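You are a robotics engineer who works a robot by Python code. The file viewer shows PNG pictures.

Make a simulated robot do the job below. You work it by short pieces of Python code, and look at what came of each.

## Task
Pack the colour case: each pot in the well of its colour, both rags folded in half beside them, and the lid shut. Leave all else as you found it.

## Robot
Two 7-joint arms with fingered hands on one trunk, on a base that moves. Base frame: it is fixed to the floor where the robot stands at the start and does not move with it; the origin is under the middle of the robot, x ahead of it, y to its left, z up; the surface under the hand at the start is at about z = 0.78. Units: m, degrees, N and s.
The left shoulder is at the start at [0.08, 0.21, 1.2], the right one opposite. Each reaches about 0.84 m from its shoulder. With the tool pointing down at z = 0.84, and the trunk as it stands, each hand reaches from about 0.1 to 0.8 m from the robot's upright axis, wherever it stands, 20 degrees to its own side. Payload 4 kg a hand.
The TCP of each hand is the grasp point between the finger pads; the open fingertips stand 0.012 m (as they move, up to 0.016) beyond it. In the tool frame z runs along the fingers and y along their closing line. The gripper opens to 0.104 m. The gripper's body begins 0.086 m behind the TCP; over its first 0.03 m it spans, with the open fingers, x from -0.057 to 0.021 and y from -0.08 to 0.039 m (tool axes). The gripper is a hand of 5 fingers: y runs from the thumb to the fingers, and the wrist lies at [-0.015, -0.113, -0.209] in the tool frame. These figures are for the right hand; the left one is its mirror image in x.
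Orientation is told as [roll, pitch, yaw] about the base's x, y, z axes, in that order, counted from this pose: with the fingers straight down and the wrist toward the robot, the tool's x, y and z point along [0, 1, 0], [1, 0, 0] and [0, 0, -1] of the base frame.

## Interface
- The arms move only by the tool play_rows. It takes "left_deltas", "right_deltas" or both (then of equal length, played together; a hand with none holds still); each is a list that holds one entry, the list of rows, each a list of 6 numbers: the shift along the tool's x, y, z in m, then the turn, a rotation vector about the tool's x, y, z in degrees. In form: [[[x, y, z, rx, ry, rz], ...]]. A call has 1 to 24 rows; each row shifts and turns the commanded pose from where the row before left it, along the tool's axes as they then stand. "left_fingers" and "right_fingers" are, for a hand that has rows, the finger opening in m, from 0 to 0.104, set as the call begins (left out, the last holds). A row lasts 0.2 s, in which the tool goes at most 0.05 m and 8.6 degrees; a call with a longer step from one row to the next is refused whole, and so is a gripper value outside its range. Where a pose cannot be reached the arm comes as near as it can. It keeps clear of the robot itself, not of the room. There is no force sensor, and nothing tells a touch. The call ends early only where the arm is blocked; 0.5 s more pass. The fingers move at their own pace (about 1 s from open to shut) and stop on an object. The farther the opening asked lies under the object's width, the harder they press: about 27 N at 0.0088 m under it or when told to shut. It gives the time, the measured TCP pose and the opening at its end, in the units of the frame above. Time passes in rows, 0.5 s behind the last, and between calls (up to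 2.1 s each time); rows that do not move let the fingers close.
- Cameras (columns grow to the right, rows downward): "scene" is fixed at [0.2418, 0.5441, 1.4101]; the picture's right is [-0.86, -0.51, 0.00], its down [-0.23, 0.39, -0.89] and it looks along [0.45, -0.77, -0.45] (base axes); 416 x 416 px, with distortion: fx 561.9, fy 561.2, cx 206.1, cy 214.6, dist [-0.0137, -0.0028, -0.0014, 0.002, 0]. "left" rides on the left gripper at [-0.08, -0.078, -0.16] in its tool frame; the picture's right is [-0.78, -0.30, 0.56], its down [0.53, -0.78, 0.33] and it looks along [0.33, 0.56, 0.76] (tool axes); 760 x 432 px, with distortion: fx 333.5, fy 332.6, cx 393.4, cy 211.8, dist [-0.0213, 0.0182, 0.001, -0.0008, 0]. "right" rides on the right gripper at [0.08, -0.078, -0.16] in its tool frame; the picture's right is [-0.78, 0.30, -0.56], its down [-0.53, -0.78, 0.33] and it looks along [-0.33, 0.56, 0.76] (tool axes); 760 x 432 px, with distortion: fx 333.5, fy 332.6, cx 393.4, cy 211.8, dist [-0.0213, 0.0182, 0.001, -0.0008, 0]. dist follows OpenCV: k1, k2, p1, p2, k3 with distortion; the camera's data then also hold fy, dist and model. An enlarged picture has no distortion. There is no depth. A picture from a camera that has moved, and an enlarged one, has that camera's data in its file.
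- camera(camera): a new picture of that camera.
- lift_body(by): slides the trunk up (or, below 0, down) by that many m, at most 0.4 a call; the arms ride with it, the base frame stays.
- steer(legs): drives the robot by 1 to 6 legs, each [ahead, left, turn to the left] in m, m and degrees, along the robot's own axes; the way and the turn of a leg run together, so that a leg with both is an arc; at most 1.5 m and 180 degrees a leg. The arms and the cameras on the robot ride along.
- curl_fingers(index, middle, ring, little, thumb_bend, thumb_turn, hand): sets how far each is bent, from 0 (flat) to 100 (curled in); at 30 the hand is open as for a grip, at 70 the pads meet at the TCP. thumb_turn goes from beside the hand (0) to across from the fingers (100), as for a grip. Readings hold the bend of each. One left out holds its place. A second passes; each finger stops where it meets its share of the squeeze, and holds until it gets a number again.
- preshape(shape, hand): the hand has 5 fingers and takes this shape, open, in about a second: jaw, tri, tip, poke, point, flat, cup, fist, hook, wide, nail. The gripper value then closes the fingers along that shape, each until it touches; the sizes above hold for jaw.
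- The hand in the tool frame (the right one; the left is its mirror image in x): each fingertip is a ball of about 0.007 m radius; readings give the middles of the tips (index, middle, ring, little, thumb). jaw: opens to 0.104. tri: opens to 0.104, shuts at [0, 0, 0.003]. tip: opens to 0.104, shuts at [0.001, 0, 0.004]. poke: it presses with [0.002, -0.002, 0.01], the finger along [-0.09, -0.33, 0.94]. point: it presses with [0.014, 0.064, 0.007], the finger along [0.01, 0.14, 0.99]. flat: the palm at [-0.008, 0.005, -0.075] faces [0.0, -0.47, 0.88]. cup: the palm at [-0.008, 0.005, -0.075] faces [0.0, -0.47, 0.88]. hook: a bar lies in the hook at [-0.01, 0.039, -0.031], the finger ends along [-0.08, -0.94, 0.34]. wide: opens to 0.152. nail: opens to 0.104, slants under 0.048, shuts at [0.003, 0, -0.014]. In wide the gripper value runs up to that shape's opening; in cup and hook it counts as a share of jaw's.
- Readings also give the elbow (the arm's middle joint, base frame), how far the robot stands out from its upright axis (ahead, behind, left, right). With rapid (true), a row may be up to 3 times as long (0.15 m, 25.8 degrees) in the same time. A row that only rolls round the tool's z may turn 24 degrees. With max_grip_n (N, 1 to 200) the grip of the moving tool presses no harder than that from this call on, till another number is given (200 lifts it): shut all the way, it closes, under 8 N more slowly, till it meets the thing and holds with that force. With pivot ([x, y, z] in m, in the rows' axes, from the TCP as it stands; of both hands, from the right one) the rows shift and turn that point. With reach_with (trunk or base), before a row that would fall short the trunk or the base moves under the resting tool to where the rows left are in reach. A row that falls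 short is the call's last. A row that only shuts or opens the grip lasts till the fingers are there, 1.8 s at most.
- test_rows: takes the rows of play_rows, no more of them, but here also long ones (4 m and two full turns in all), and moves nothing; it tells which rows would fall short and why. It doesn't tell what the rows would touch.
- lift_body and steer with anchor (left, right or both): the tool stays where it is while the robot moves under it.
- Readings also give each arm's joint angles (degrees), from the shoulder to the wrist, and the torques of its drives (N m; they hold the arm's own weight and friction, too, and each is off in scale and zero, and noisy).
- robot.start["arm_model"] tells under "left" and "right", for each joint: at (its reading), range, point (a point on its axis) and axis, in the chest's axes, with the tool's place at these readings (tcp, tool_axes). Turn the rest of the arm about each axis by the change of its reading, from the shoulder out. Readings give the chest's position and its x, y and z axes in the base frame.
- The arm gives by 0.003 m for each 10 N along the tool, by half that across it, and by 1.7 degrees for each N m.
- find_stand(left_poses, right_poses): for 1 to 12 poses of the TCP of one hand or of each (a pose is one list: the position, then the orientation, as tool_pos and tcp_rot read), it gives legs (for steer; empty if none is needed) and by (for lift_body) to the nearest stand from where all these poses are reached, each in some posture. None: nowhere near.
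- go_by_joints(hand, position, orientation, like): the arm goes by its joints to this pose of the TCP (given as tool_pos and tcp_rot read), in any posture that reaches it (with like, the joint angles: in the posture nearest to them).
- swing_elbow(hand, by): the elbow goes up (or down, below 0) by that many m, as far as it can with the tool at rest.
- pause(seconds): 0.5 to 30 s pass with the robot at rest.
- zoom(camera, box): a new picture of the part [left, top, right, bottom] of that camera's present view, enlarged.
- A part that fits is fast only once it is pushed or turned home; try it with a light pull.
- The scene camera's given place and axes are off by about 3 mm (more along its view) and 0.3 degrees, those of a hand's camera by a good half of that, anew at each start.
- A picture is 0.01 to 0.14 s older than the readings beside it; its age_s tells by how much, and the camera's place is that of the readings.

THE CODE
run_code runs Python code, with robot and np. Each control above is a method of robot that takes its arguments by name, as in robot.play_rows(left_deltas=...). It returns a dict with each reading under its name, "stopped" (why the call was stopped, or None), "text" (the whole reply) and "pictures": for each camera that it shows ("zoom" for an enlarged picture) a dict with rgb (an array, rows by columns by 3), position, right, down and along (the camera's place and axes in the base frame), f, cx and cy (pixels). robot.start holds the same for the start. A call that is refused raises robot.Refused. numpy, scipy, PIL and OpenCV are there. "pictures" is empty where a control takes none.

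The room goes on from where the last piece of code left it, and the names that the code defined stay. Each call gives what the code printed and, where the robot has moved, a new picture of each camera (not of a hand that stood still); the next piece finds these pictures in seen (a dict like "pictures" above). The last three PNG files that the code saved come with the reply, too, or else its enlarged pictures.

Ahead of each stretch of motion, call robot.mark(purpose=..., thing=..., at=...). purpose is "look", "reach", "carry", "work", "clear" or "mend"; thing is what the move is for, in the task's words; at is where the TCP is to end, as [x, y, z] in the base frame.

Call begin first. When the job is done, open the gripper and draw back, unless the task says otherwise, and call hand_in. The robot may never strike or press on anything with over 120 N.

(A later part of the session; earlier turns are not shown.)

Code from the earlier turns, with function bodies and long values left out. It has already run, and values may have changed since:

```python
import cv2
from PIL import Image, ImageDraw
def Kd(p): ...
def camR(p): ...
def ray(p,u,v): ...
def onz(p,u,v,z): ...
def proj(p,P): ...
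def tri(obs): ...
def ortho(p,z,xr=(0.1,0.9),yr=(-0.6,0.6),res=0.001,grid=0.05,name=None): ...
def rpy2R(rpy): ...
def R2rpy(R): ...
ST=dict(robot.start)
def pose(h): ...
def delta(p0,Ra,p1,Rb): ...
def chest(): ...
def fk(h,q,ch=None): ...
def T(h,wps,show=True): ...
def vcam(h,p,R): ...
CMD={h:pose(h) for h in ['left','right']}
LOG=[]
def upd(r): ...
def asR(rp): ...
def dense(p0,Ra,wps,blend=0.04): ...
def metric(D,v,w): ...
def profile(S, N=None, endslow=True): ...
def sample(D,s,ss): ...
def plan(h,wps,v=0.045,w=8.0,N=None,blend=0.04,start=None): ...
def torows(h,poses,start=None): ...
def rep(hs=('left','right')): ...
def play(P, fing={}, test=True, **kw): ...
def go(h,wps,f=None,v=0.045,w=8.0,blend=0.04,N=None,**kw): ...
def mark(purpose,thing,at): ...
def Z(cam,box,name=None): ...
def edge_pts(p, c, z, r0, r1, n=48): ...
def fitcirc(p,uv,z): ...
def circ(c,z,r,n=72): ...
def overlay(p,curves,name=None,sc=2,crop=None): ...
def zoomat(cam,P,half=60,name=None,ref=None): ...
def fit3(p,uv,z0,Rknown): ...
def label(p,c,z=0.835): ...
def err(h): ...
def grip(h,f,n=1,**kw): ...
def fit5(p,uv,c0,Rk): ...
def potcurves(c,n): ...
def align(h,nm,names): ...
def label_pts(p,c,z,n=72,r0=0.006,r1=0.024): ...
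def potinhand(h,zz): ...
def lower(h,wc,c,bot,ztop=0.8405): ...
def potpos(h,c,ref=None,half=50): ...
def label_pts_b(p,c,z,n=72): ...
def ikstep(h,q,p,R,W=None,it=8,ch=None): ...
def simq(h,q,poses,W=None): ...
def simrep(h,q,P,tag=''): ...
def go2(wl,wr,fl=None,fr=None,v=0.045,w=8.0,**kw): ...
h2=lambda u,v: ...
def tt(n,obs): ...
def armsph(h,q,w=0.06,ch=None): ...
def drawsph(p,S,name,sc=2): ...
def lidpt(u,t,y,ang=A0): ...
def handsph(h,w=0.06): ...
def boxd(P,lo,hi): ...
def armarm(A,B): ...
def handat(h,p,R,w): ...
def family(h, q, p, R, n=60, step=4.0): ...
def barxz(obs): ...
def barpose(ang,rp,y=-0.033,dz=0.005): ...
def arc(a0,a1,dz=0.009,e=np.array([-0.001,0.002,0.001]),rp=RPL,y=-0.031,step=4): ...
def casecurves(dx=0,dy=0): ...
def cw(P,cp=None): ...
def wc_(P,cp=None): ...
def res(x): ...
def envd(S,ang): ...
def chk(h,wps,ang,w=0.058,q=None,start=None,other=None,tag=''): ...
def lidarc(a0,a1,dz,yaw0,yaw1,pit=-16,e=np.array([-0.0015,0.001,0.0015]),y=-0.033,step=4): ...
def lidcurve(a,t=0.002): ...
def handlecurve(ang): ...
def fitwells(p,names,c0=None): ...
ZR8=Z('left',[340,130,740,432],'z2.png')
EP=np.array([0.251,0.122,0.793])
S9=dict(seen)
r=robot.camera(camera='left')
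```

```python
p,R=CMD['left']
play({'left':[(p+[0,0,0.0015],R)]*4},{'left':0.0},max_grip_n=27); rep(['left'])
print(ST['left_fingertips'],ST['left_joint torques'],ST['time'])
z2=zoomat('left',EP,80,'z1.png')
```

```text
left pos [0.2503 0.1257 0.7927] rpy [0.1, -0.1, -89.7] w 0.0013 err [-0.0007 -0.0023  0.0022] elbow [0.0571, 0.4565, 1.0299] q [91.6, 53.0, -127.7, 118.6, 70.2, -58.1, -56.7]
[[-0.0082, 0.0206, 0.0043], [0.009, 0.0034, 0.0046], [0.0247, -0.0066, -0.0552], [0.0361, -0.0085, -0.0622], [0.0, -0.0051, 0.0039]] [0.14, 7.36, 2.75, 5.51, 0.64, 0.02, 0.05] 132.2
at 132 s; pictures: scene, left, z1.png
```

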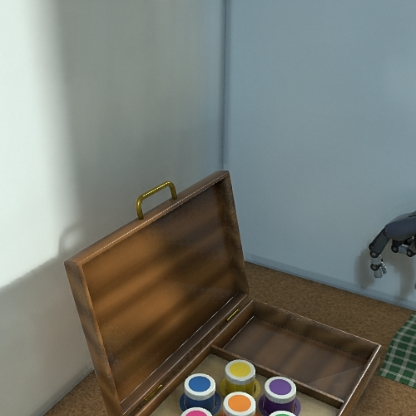

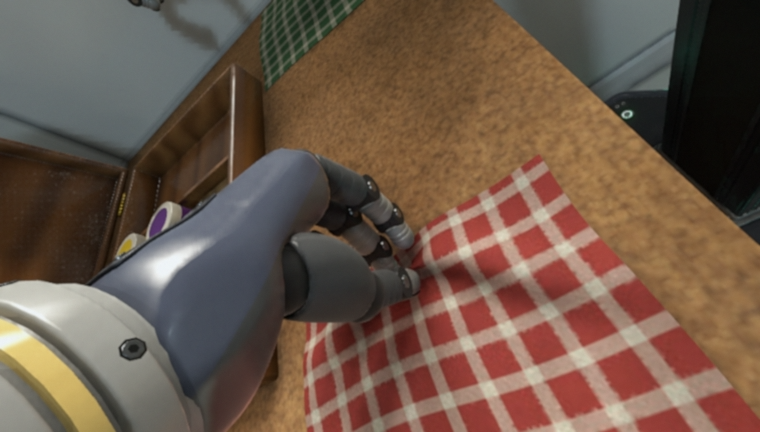

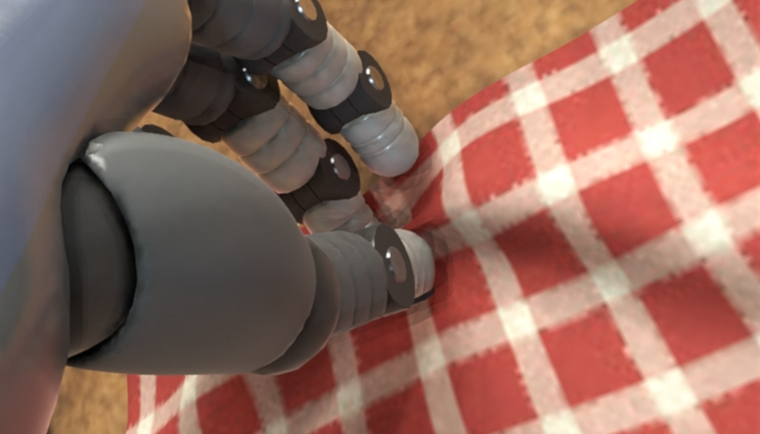

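```python
mark('work','red rag',[0.251,0.14,0.835])
go('left',[([0.251,0.128,0.81],[0,0,-90],0.01),([0.251,0.138,0.835],[0,0,-90])],v=0.015,f=0.0)
print(ST['left_fingertips'])
z2=zoomat('left',pose('left')[0],130,'z1.png')
```

```text
left pos [0.2515 0.1382 0.8357] rpy [-0.1, -0.1, -89.7] w 0.0001 err [0.0005 0.0002 0.0007] elbow [0.053, 0.4656, 1.0457] q [91.9, 57.3, -121.0, 124.6, 75.6, -63.0, -54.4]
[[-0.0075, 0.0163, 0.0029], [0.0093, -0.0103, -0.0025], [0.0256, -0.0041, -0.0648], [0.0373, -0.0056, -0.0701], [-0.0014, 0.0107, -0.0016]]
at 134 s; pictures: scene, left, z1.png
```

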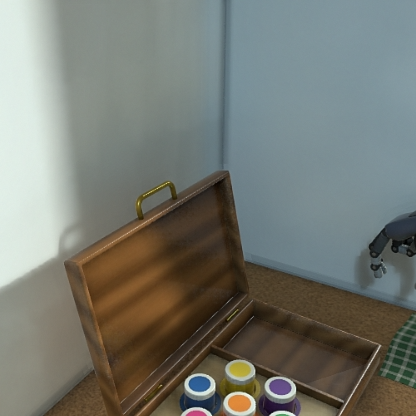

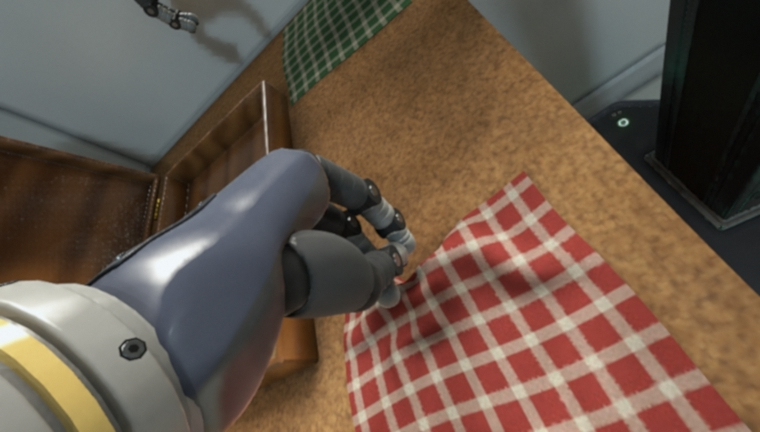

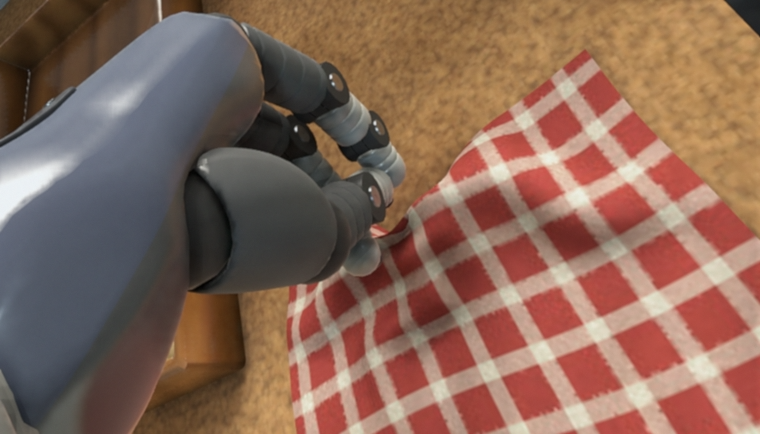

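```python
S10=dict(seen)
Image.fromarray(np.hstack([ortho(p,0.783,xr=(0.13,0.39),yr=(0.05,0.3),res=0.0004,grid=0.02) for p in (ZR8,S10['left'])])).save('z2.png')
z2=Z('left',[330,230,470,330],'z1.png')
```

```text
at 134 s; pictures: z2.png, z1.png
```

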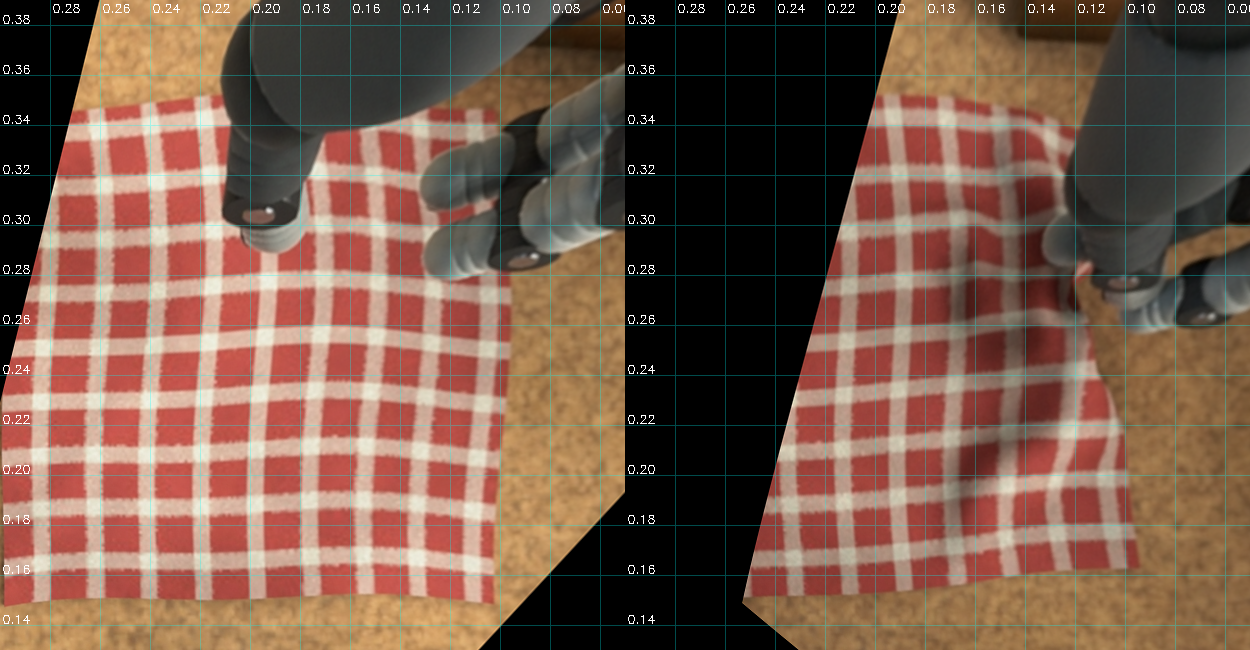

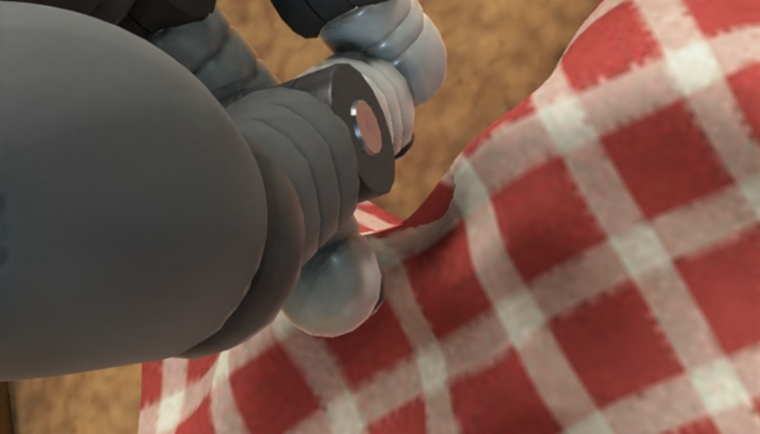

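```python
mark('mend','red rag',[0.251,0.135,0.792])
upd(robot.preshape(shape='tip',hand='left')); print(ST['left_fingertips'])
A1=Z('left',[300,150,600,400],'z1.png')
go('left',[([0.253,0.137,0.815],[0,0,-90])],v=0.012,f=0.056)
print(ST['left_fingertips'],ST['left_joint torques'])
A2=Z('left',[300,150,600,400],'z2.png')
```

```text
[[-0.0011, 0.058, 0.0038], [0.0092, -0.0059, -0.046], [0.0253, -0.0073, -0.0573], [0.0377, -0.0083, -0.0656], [0.0003, -0.0518, 0.0037]]
left pos [0.2523 0.1361 0.8158] rpy [-0.1, -0.1, -89.7] w 0.0519 err [-0.0007 -0.0009  0.0008] elbow [0.0578, 0.4644, 1.0364] q [91.9, 55.8, -123.9, 121.6, 73.8, -60.7, -56.3]
[[0.0003, 0.033, 0.0038], [0.0081, -0.0026, -0.0481], [0.0251, -0.0071, -0.0561], [0.0357, -0.0091, -0.0613], [0.0001, -0.0326, 0.0029]] [0.17, 7.25, 4.03, 5.97, 0.84, 0.21, -0.01]
at 136 s; pictures: scene, left, z1.png, z2.png
```

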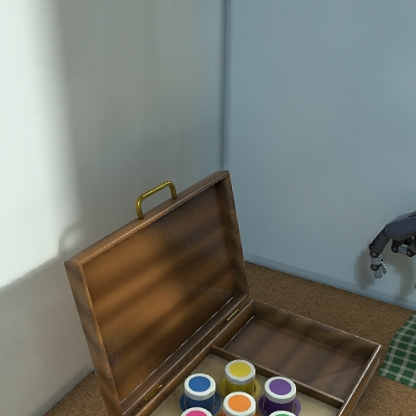

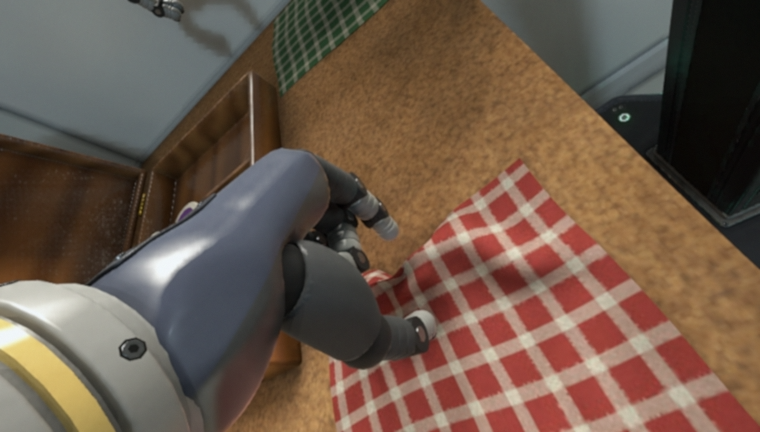

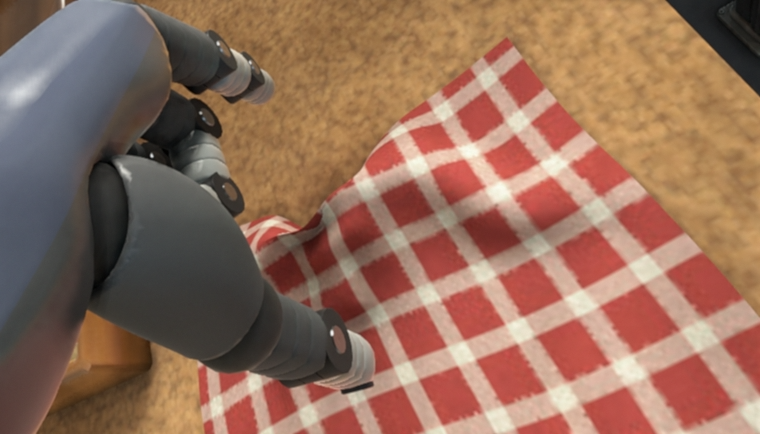

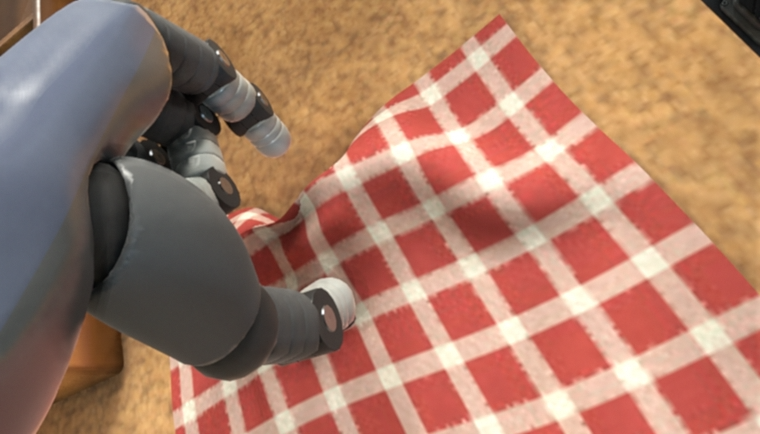

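```python
def track(pa,pb,pts,win=21):
    g=lambda p:cv2.cvtColor(p['rgb'],cv2.COLOR_RGB2GRAY)
    a=np.array([x[0] for x in pts],np.float32); b=np.array([x[1] for x in pts],np.float32)
    b2,st,er=cv2.calcOpticalFlowPyrLK(g(pa),g(pb),a,b.copy(),winSize=(win,win),maxLevel=1,flags=cv2.OPTFLOW_USE_INITIAL_FLOW)
    for u,v in zip(a,b2):
        X,e=tri([(pa,*u),(pb,*v)]); print(u,v.round(1),X.round(4),round(e[0],4))
track(A1,A2,[((328,212),(303,201)),((366,187),(346,175)),((348,265),(329,256)),((290,240),(266,231)),((265,228),(248,217)),((397,240),(380,232)),((418,165),(402,152)),((428,295),(415,292)),((520,330),(516,333)),((487,78),(476,58)),((596,210),(598,202)),((470,150),(458,137))])
```

```text
[328. 212.] [305.6 202.7] [0.2492 0.1349 0.8137] 0.0007
[366. 187.] [347.9 178.6] [0.2397 0.124  0.7911] 0.0011
[348. 265.] [326.7 256. ] [0.2478 0.1562 0.8163] 0.0001
[290. 240.] [266.7 232.2] [0.2721 0.1331 0.8052] 0.0005
[265. 228.] [241.3 220.5] [0.2845 0.1205 0.7997] 0.0007
[397. 240.] [379.6 232.4] [0.2317 0.1536 0.8061] 0.0006
[418. 165.] [404.  152.5] [0.2197 0.1202 0.7768] 0.0007
[428. 295.] [412.5 292.3] [0.2264 0.1769 0.8164] 0.0006
[520. 330.] [513.5 329.5] [0.2043 0.1968 0.8253] 0.0003
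[487.  78.] [478.1  58.1] [0.1785 0.0983 0.7693] 0.0005
[596. 210.] [594.  199.4] [0.1724 0.1526 0.7161] 0.0006
[470. 150.] [459.  134.9] [0.1983 0.1264 0.7788] 0.0006
at 136 s; pictures: none, as the robot has not moved
```

```python
go('left',[([0.254,0.134,0.7908],[0,0,-90])],v=0.012)
print(ST['left_joint torques'])
A1=Z('left',[300,170,540,370],'z1.png')
p,R=CMD['left']
play({'left':[(p,R)]*5},{'left':0.0},max_grip_n=20); rep(['left'])
print(ST['left_fingertips'],ST['left_joint torques'],ST['time'])
A2=Z('left',[300,170,540,370],'z2.png')
```

```text
left pos [0.2534 0.1334 0.7908] rpy [-0.1, 0.0, -89.7] w 0.0546 err [-0.0006 -0.0006  0.    ] elbow [0.0576, 0.4588, 1.0319] q [91.7, 53.9, -127.1, 117.8, 72.0, -58.0, -58.3]
[-0.2, 6.95, 3.2, 5.53, 0.46, 0.13, 0.01]
left pos [0.2536 0.1335 0.7905] rpy [-0.1, 0.0, -89.7] w 0.0 err [-0.0004 -0.0005 -0.0003] elbow [0.0554, 0.4594, 1.0337] q [91.7, 53.9, -127.2, 117.8, 72.0, -58.0, -58.4]
[[-0.0025, -0.0055, 0.0009], [0.0088, -0.004, -0.0581], [0.0249, -0.006, -0.0649], [0.037, -0.0064, -0.07], [0.0, -0.0195, 0.0019]] [0.16, 7.36, 3.41, 5.75, 0.69, 0.16, -0.01] 141.2
at 141 s; pictures: scene, left, z1.png, z2.png
```

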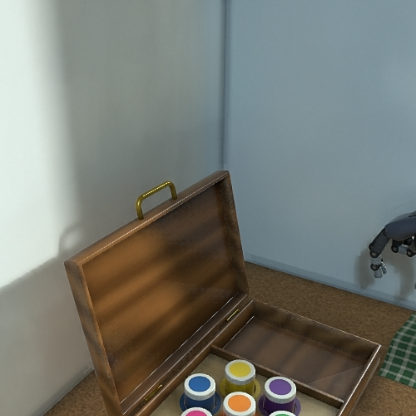

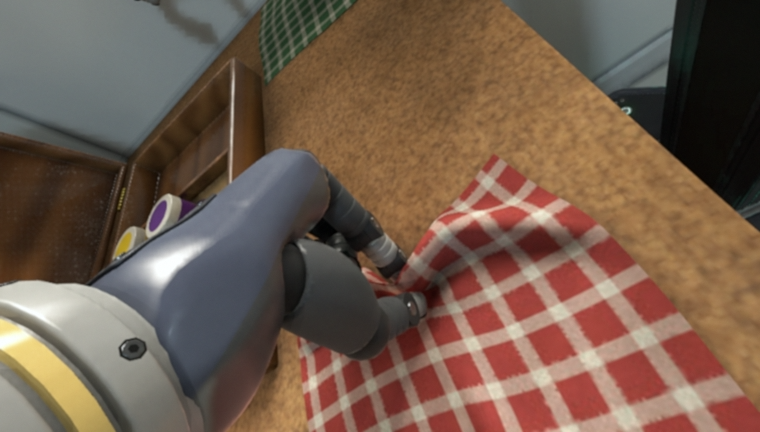

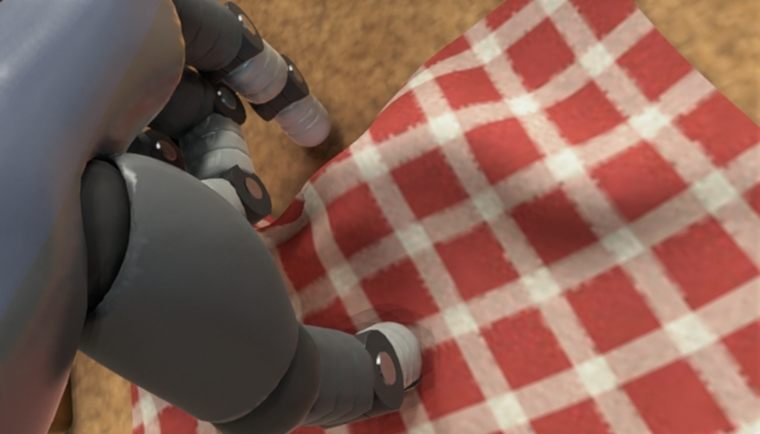

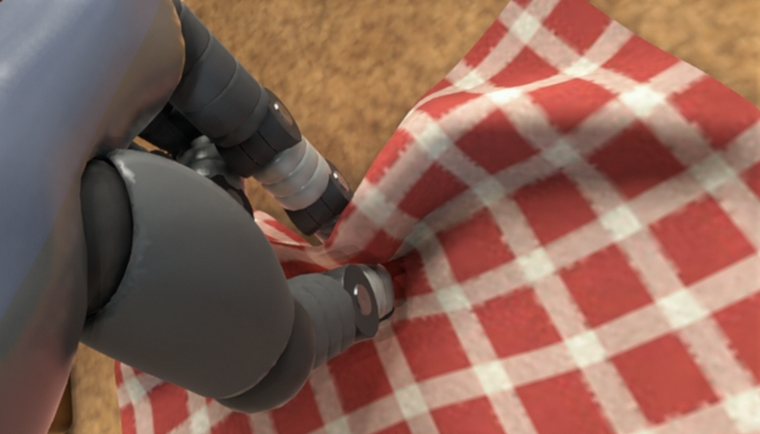

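```python
print(T('left',[([0.252,0.165,0.85],[0,-12,-90]),([0.252,0.22,0.85],[0,-28,-90]),([0.252,0.25,0.81],[0,-35,-90])],show=False))
mark('work','red rag',[0.252,0.165,0.85])
go('left',[([0.253,0.142,0.825],[0,-4,-90],0.02),([0.252,0.165,0.85],[0,-12,-90])],v=0.02)
print(ST['left_fingertips'])
A2=Z('left',[280,120,680,420],'z2.png')
```

```text
every row is in reach
left pos [0.2525 0.1651 0.8515] rpy [0.0, -12.2, -89.9] w 0.0 err [0.0005 0.0001 0.0015] elbow [0.0162, 0.4787, 1.0835] q [99.3, 65.2, -121.0, 118.1, 102.5, -59.4, -79.7]
[[-0.0025, -0.0055, 0.0009], [0.0088, -0.004, -0.0581], [0.0253, -0.004, -0.0661], [0.037, -0.0064, -0.07], [0.0001, -0.0186, 0.0017]]
at 143 s; pictures: scene, left, z2.png
```

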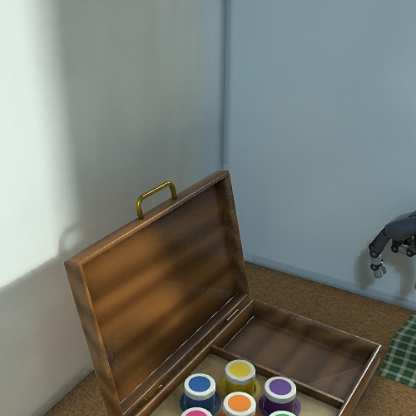

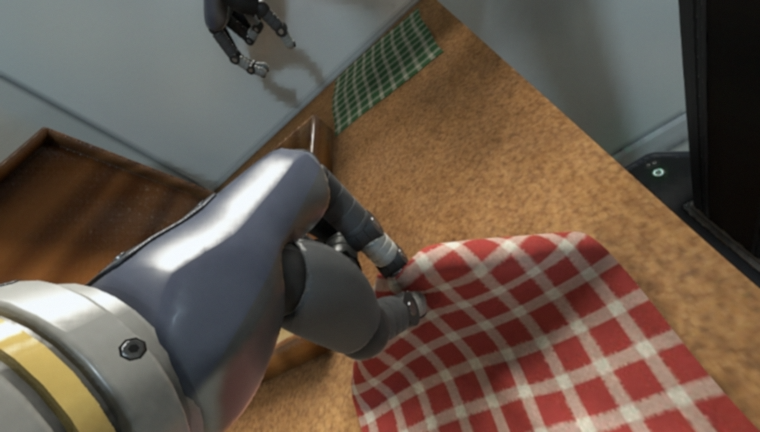

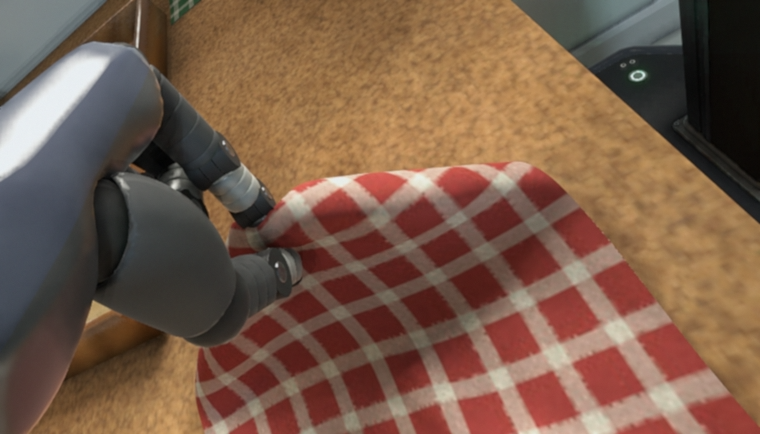

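```python
S11=dict(seen)
Image.fromarray(np.hstack([ortho(p,0.783,xr=(0.12,0.39),yr=(0.07,0.33),res=0.0004,grid=0.02) for p in (ZR8,S11['left'])])).save('z2.png')
```

```text
at 143 s; pictures: z2.png
```

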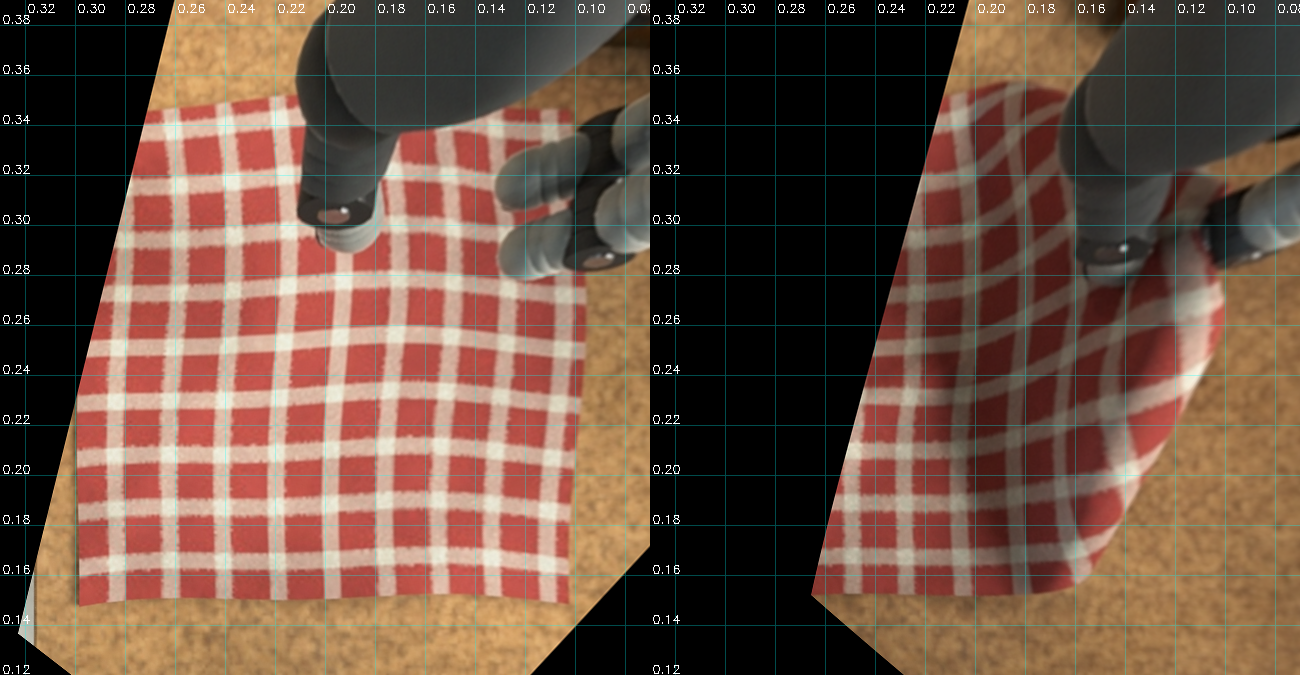

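```python
wl=[([0.252,0.205,0.85],[0,-26,-90],0.03),([0.252,0.24,0.806],[0,-33,-90])]
q,s=chk('left',wl,102,0.0); S=armsph('left',q,0.0); print('low over washer',(S[:,2]-S[:,3])[S[:,1]+S[:,3]>0.34].min())
mark('work','red rag',wl[-1][0])
go('left',wl,v=0.025)
A2=Z('left',[280,140,760,432],'z2.png')
ortho(A2,0.785,xr=(0.12,0.39),yr=(0.07,0.33),res=0.0004,grid=0.02,name='z1.png')
```

```text
[ 106.   56. -119.   85.  125.  -84. -116.] elbow [-0.01  0.45  1.04] {'back': 0.425, 'right': 0.515, 'table': 0.009, 'case': 0.099, 'lid': 0.315} arms 0.298 miss 0.0
low over washer 0.8432124302748445
left pos [0.2508 0.2393 0.8087] rpy [-0.1, -33.0, -90.0] w 0.0 err [-0.0012 -0.0007  0.0027] elbow [0.0012, 0.463, 1.0603] q [103.9, 60.2, -122.1, 86.1, 130.0, -80.7, -118.2]
at 145 s; pictures: scene, left, z2.png, z1.png
```

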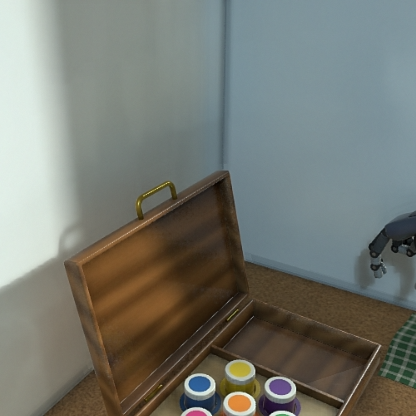

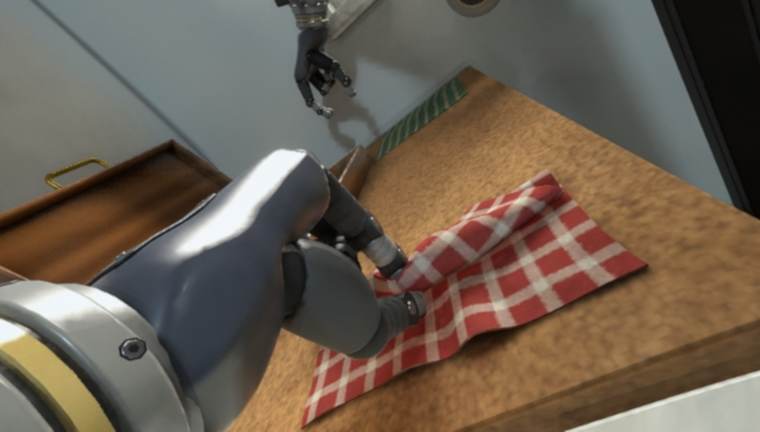

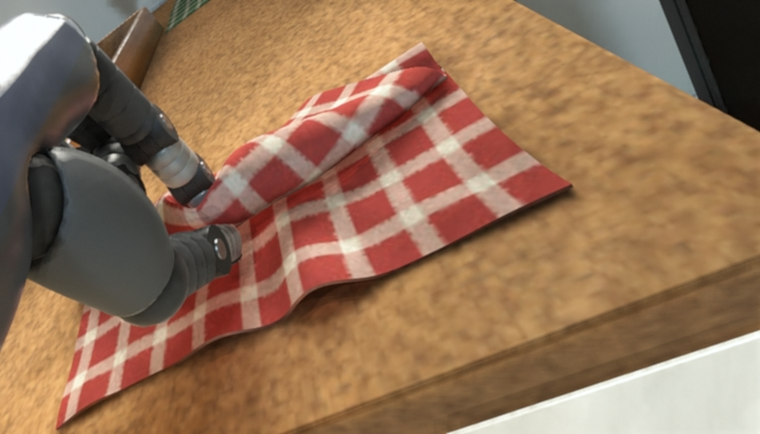

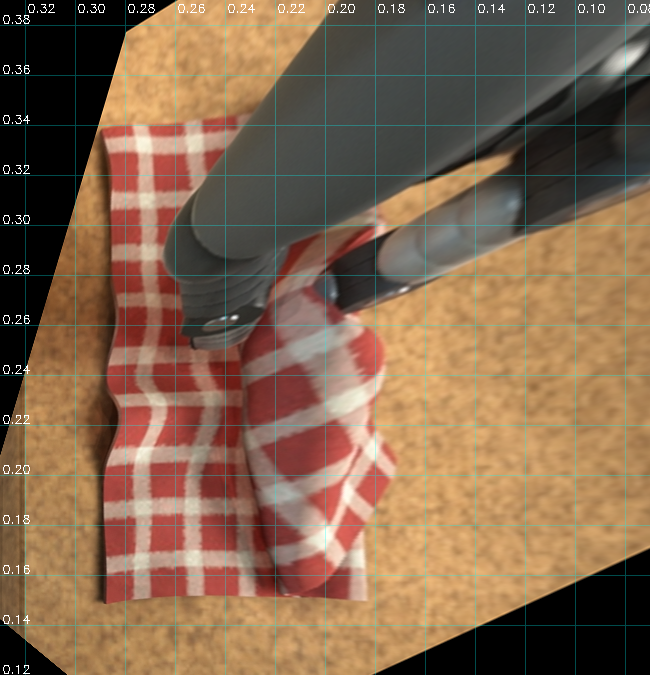

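```python
S12=dict(seen)
wl=[([0.252,0.29,0.809],[0,-30,-90],0.02),([0.252,0.305,0.85],[0,-20,-90],0.03),([0.245,0.25,0.90],[0,0,-90])]
q,s=chk('left',wl,102,0.015)
mark('clear','red rag',wl[-1][0])
go('left',wl,v=0.025,f=0.014)
A2=Z('left',[280,130,760,432],'z2.png')
ortho(A2,0.787,xr=(0.12,0.39),yr=(0.1,0.36),res=0.0004,grid=0.02,name='z1.png')
```

```text
[ 100.   88. -113.  122.  114.  -60.  -81.] elbow [0.01 0.5  1.2 ] {'back': 0.425, 'right': 0.581, 'table': 0.005, 'case': 0.126, 'lid': 0.329} arms 0.355 miss 0.0
left pos [0.2434 0.2497 0.9012] rpy [-0.1, -0.1, -90.1] w 0.0128 err [-0.0016 -0.0003  0.0012] elbow [0.007, 0.5045, 1.203] q [100.4, 88.5, -113.4, 123.0, 114.4, -60.2, -81.4]
at 147 s; pictures: scene, left, z2.png, z1.png
```

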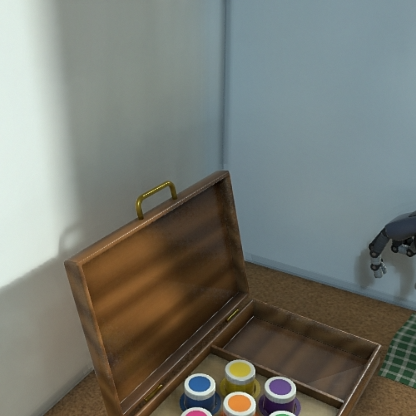

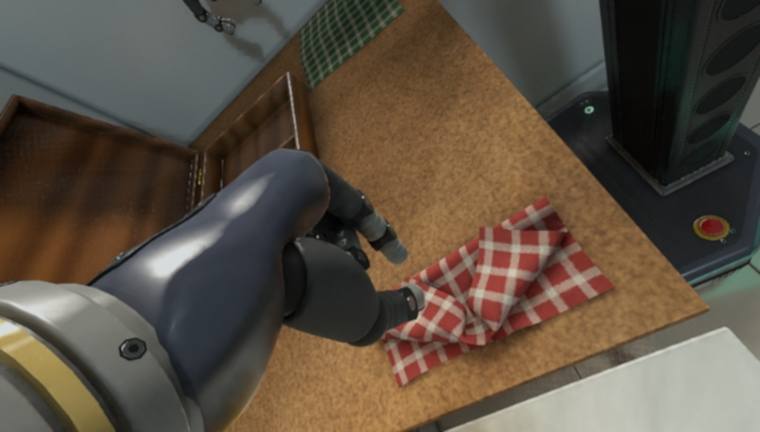

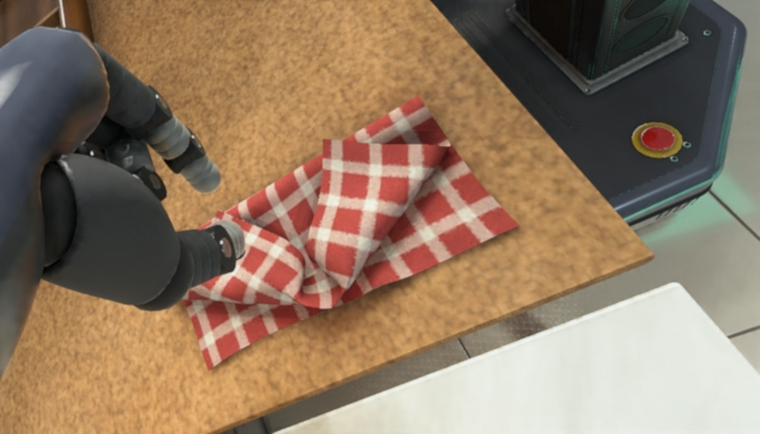

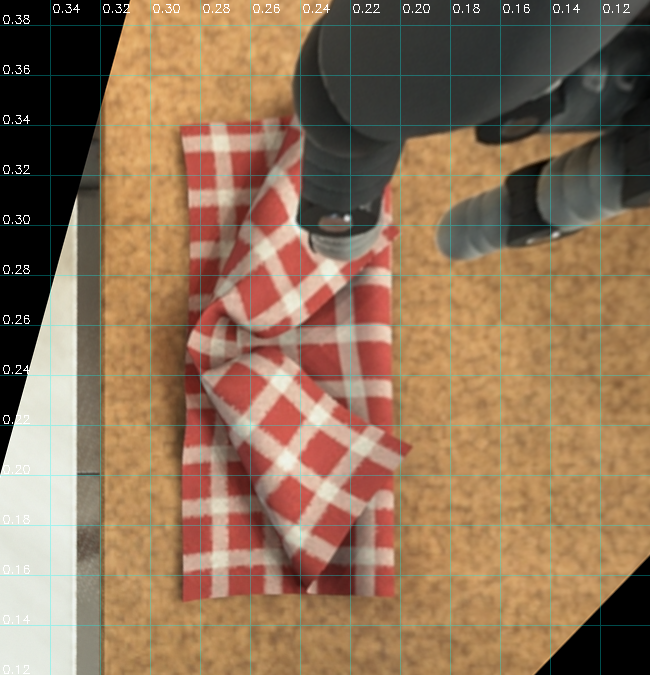

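```python
B1=A2
mark('reach','red rag corner',[0.292,0.207,0.8])
go('left',[([0.292,0.213,0.85],[0,0,-92])],v=0.03,f=0.04)
B2=Z('left',[330,170,700,420],'z2.png')
Z('left',[340,230,500,340],'z1.png')
ortho(B2,0.787,xr=(0.12,0.39),yr=(0.1,0.36),res=0.0004,grid=0.02,name='z3.png')
```

```text
left pos [0.2912 0.2121 0.8506] rpy [-0.3, 0.0, -91.6] w 0.0384 err [-0.0008 -0.0009  0.0006] elbow [0.0925, 0.5065, 1.1617] q [84.3, 80.6, -117.9, 114.5, 107.0, -53.1, -74.3]
at 149 s; pictures: scene, left, z2.png, z1.png, z3.png
```

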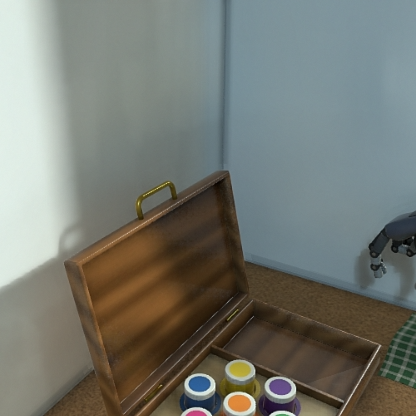

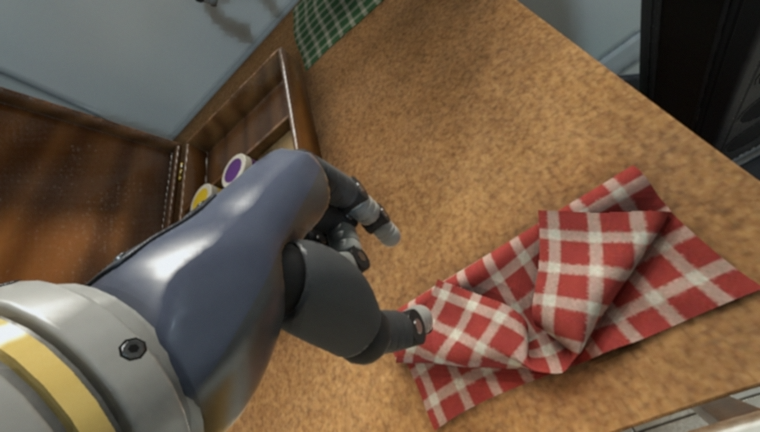

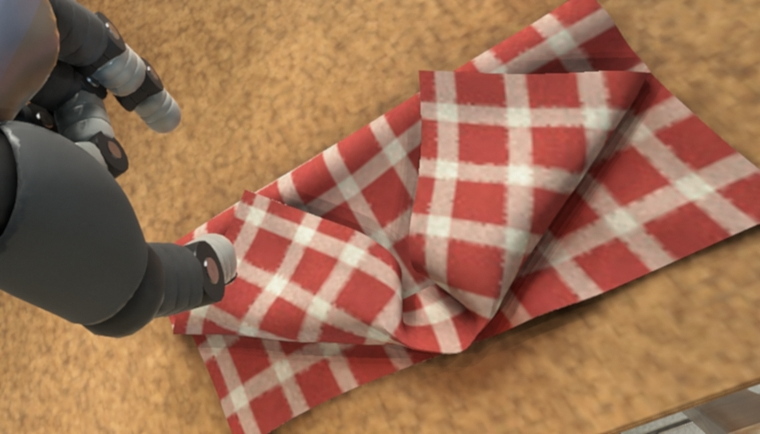

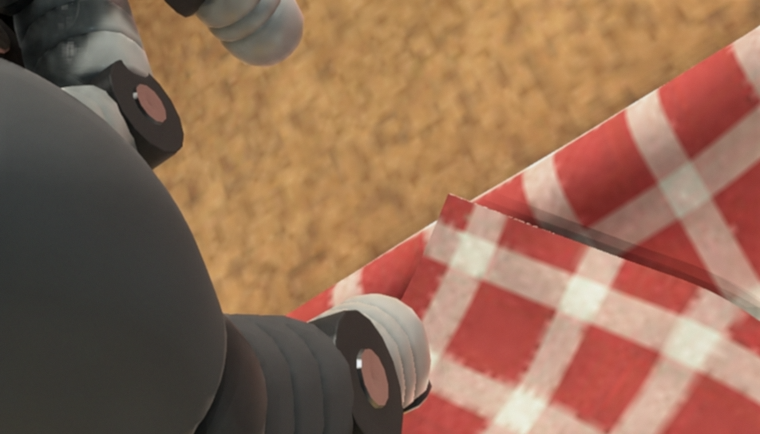

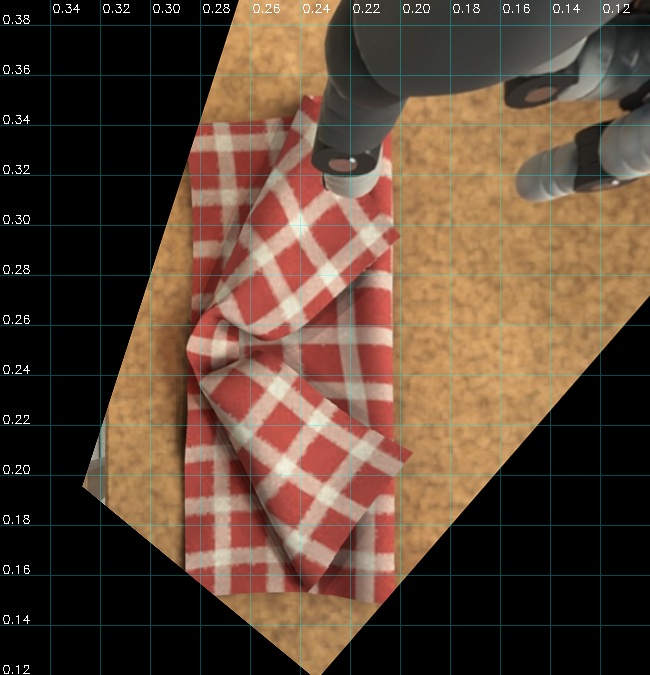

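```python
go('left',[([0.2955,0.2035,0.815],[0,0,-97],0.01),([0.2955,0.2035,0.798],[0,0,-97])],v=0.02)
print(ST['left_joint torques'])
B3=Z('left',[330,200,530,360],'z1.png')
```

```text
left pos [0.294  0.2024 0.7981] rpy [-0.1, 0.1, -96.7] w 0.0384 err [-0.0015 -0.0011  0.0001] elbow [0.1149, 0.4997, 1.1238] q [79.4, 73.9, -123.0, 107.1, 103.3, -51.5, -80.3]
[0.63, 10.97, 5.37, 4.11, 0.81, 0.03, -0.04]
at 150 s; pictures: scene, left, z1.png
```

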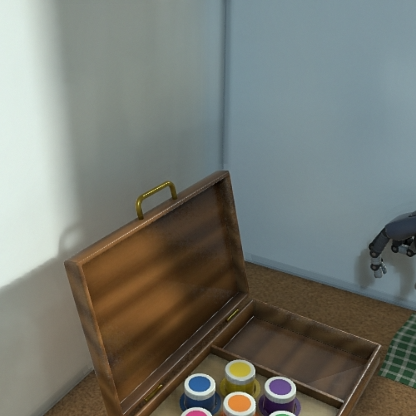

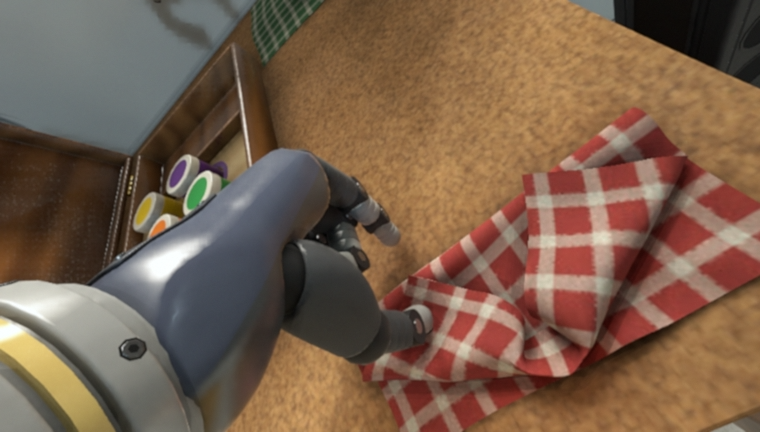

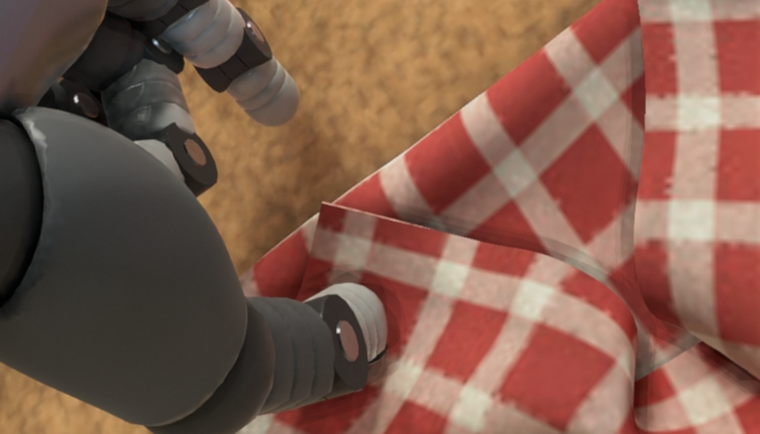

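```python
p,R=CMD['left']
mark('work','red rag corner',p)
play({'left':[(p+[-0.0005,-0.003,0],R),(p+[-0.0007,-0.005,0],R),(p+[-0.0007,-0.005,0],R),(p+[-0.0007,-0.005,0],R)]},{'left':0.0},max_grip_n=20); rep(['left'])
print(ST['left_fingertips'])
B3=Z('left',[330,200,530,360],'z1.png')
```

```text
left pos [0.2964 0.1968 0.799 ] rpy [-0.1, 0.1, -96.7] w 0.0015 err [ 0.0016 -0.0017  0.001 ] elbow [0.1176, 0.4972, 1.124] q [78.8, 73.7, -123.0, 107.4, 102.6, -51.0, -79.1]
[[-0.0015, 0.011, 0.004], [0.0091, -0.0043, -0.0472], [0.0254, -0.0064, -0.0562], [0.0371, -0.0093, -0.0624], [-0.0001, -0.0093, 0.0046]]
at 151 s; pictures: scene, left, z1.png
```

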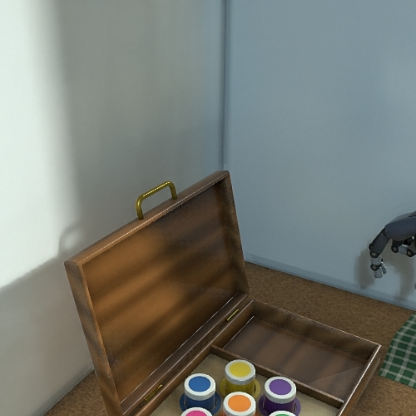

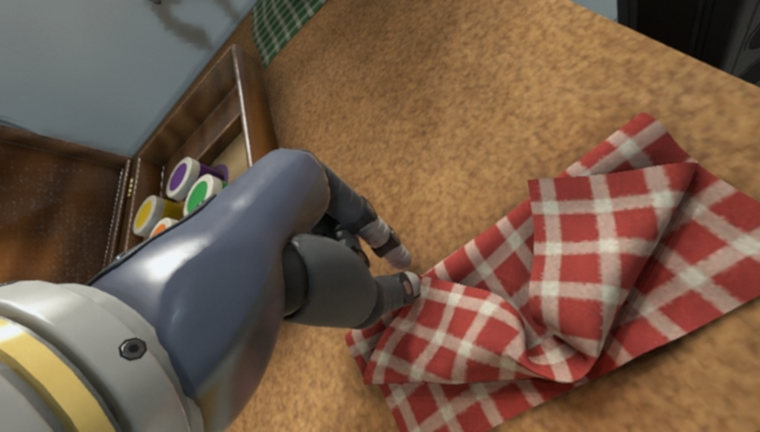

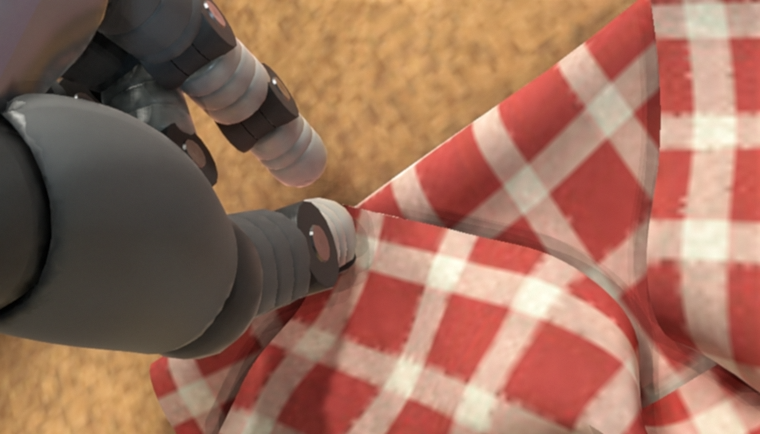

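```python
mark('mend','red rag corner',[0.296,0.2,0.795])
RY=[0,0,-97]
go('left',[([0.2955,0.201,0.813],RY,0.005),([0.2965,0.209,0.812],RY,0.005),([0.2965,0.209,0.794],RY)],v=0.012,f=0.034)
print(ST['left_joint torques'],ST['left_fingertips'])
B3=Z('left',[330,200,530,360],'z1.png')
go('left',[([0.2955,0.199,0.794],RY)],v=0.006)
print(ST['left_joint torques'],ST['left_fingertips'])
B4=Z('left',[330,200,530,360],'z2.png')
```

```text
left pos [0.2965 0.2093 0.7946] rpy [-0.1, 0.1, -96.7] w 0.0312 err [0.     0.0003 0.0006] elbow [0.1163, 0.4986, 1.1272] q [79.8, 73.4, -123.1, 105.7, 103.8, -52.0, -82.1]
[0.57, 10.76, 5.1, 3.77, 0.77, 0.03, -0.05] [[0.0, 0.024, 0.0039], [0.0092, -0.0027, -0.0476], [0.0254, -0.0064, -0.0562], [0.0371, -0.0093, -0.0624], [-0.0002, -0.0247, 0.0027]]
left pos [0.2951 0.1972 0.7954] rpy [-0.1, 0.1, -96.7] w 0.0313 err [-0.0004 -0.0018  0.0014] elbow [0.1195, 0.4971, 1.1233] q [78.6, 73.1, -123.4, 106.8, 102.3, -50.8, -79.5]
[0.4, 11.12, 5.23, 4.34, 0.77, 0.07, 0.02] [[0.0, 0.024, 0.0039], [0.0092, -0.0027, -0.0476], [0.0254, -0.0064, -0.0562], [0.0371, -0.0093, -0.0624], [-0.0002, -0.0247, 0.0027]]
at 154 s; pictures: scene, left, z1.png, z2.png
```

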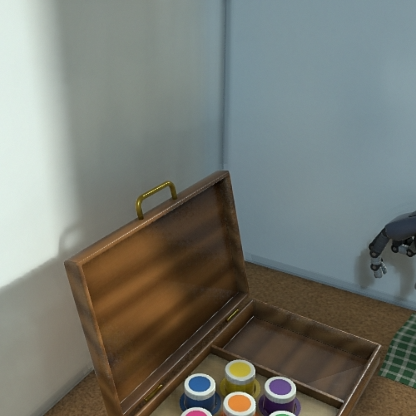

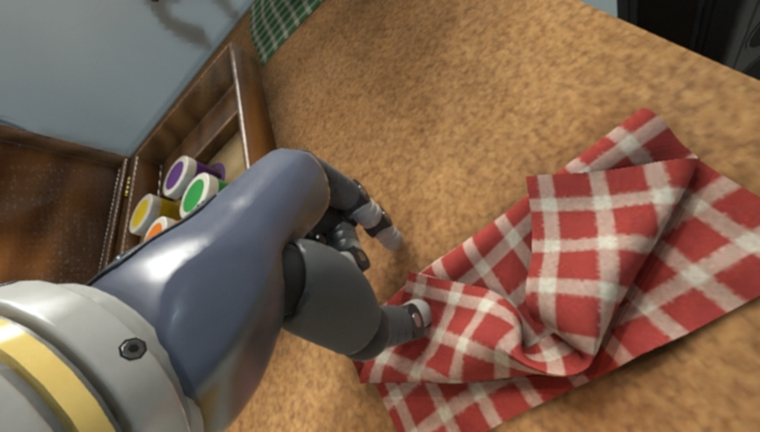

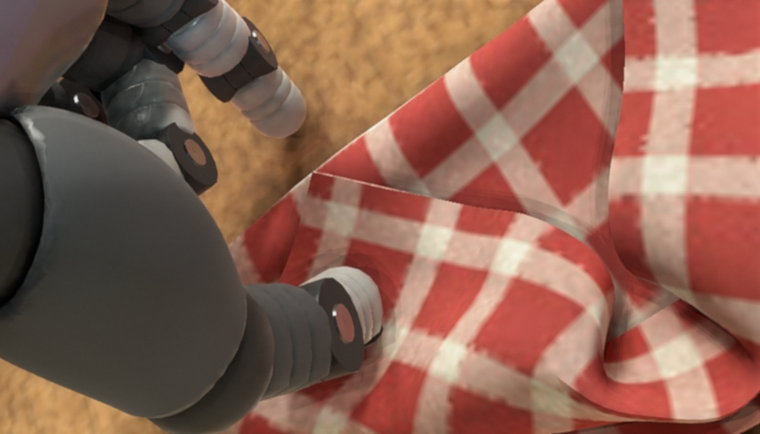

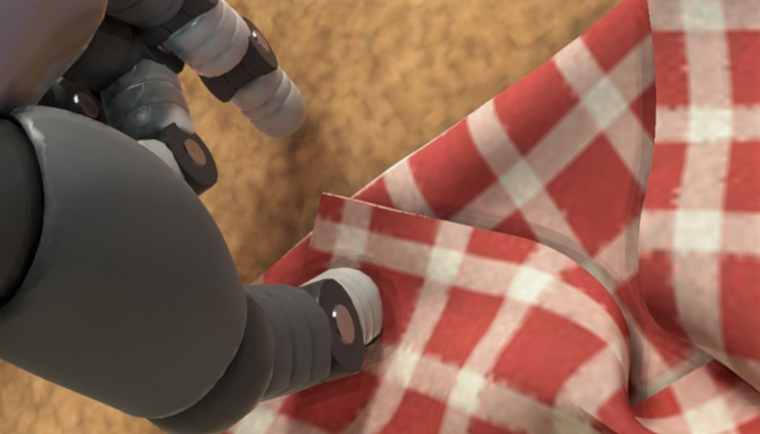

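```python
p,R=CMD['left']; hd=np.array([np.cos(np.radians(-97)),np.sin(np.radians(-97)),0])
mark('work','red rag corner',p-hd*0.011)
play({'left':[(p-hd*d+[0,0,-0.0012],R) for d in (0.003,0.006,0.009,0.011,0.011,0.011)]},{'left':0.0},max_grip_n=20); rep(['left'])
print(ST['left_fingertips'],ST['left_joint torques'])
B3=Z('left',[330,200,530,360],'z1.png')
```

```text
left pos [0.2968 0.209  0.7943] rpy [-0.1, 0.1, -96.7] w 0.0001 err [-0.     -0.0009  0.0015] elbow [0.1119, 0.4974, 1.1214] q [80.0, 73.1, -123.0, 105.6, 103.5, -52.3, -82.1]
[[-0.0024, 0.0031, 0.0036], [0.0091, -0.004, -0.0477], [0.0254, -0.0064, -0.0562], [0.0371, -0.0093, -0.0624], [0.0004, -0.006, 0.004]] [0.22, 10.73, 5.16, 3.96, 0.7, -0.01, 0.0]
at 156 s; pictures: scene, left, z1.png
```

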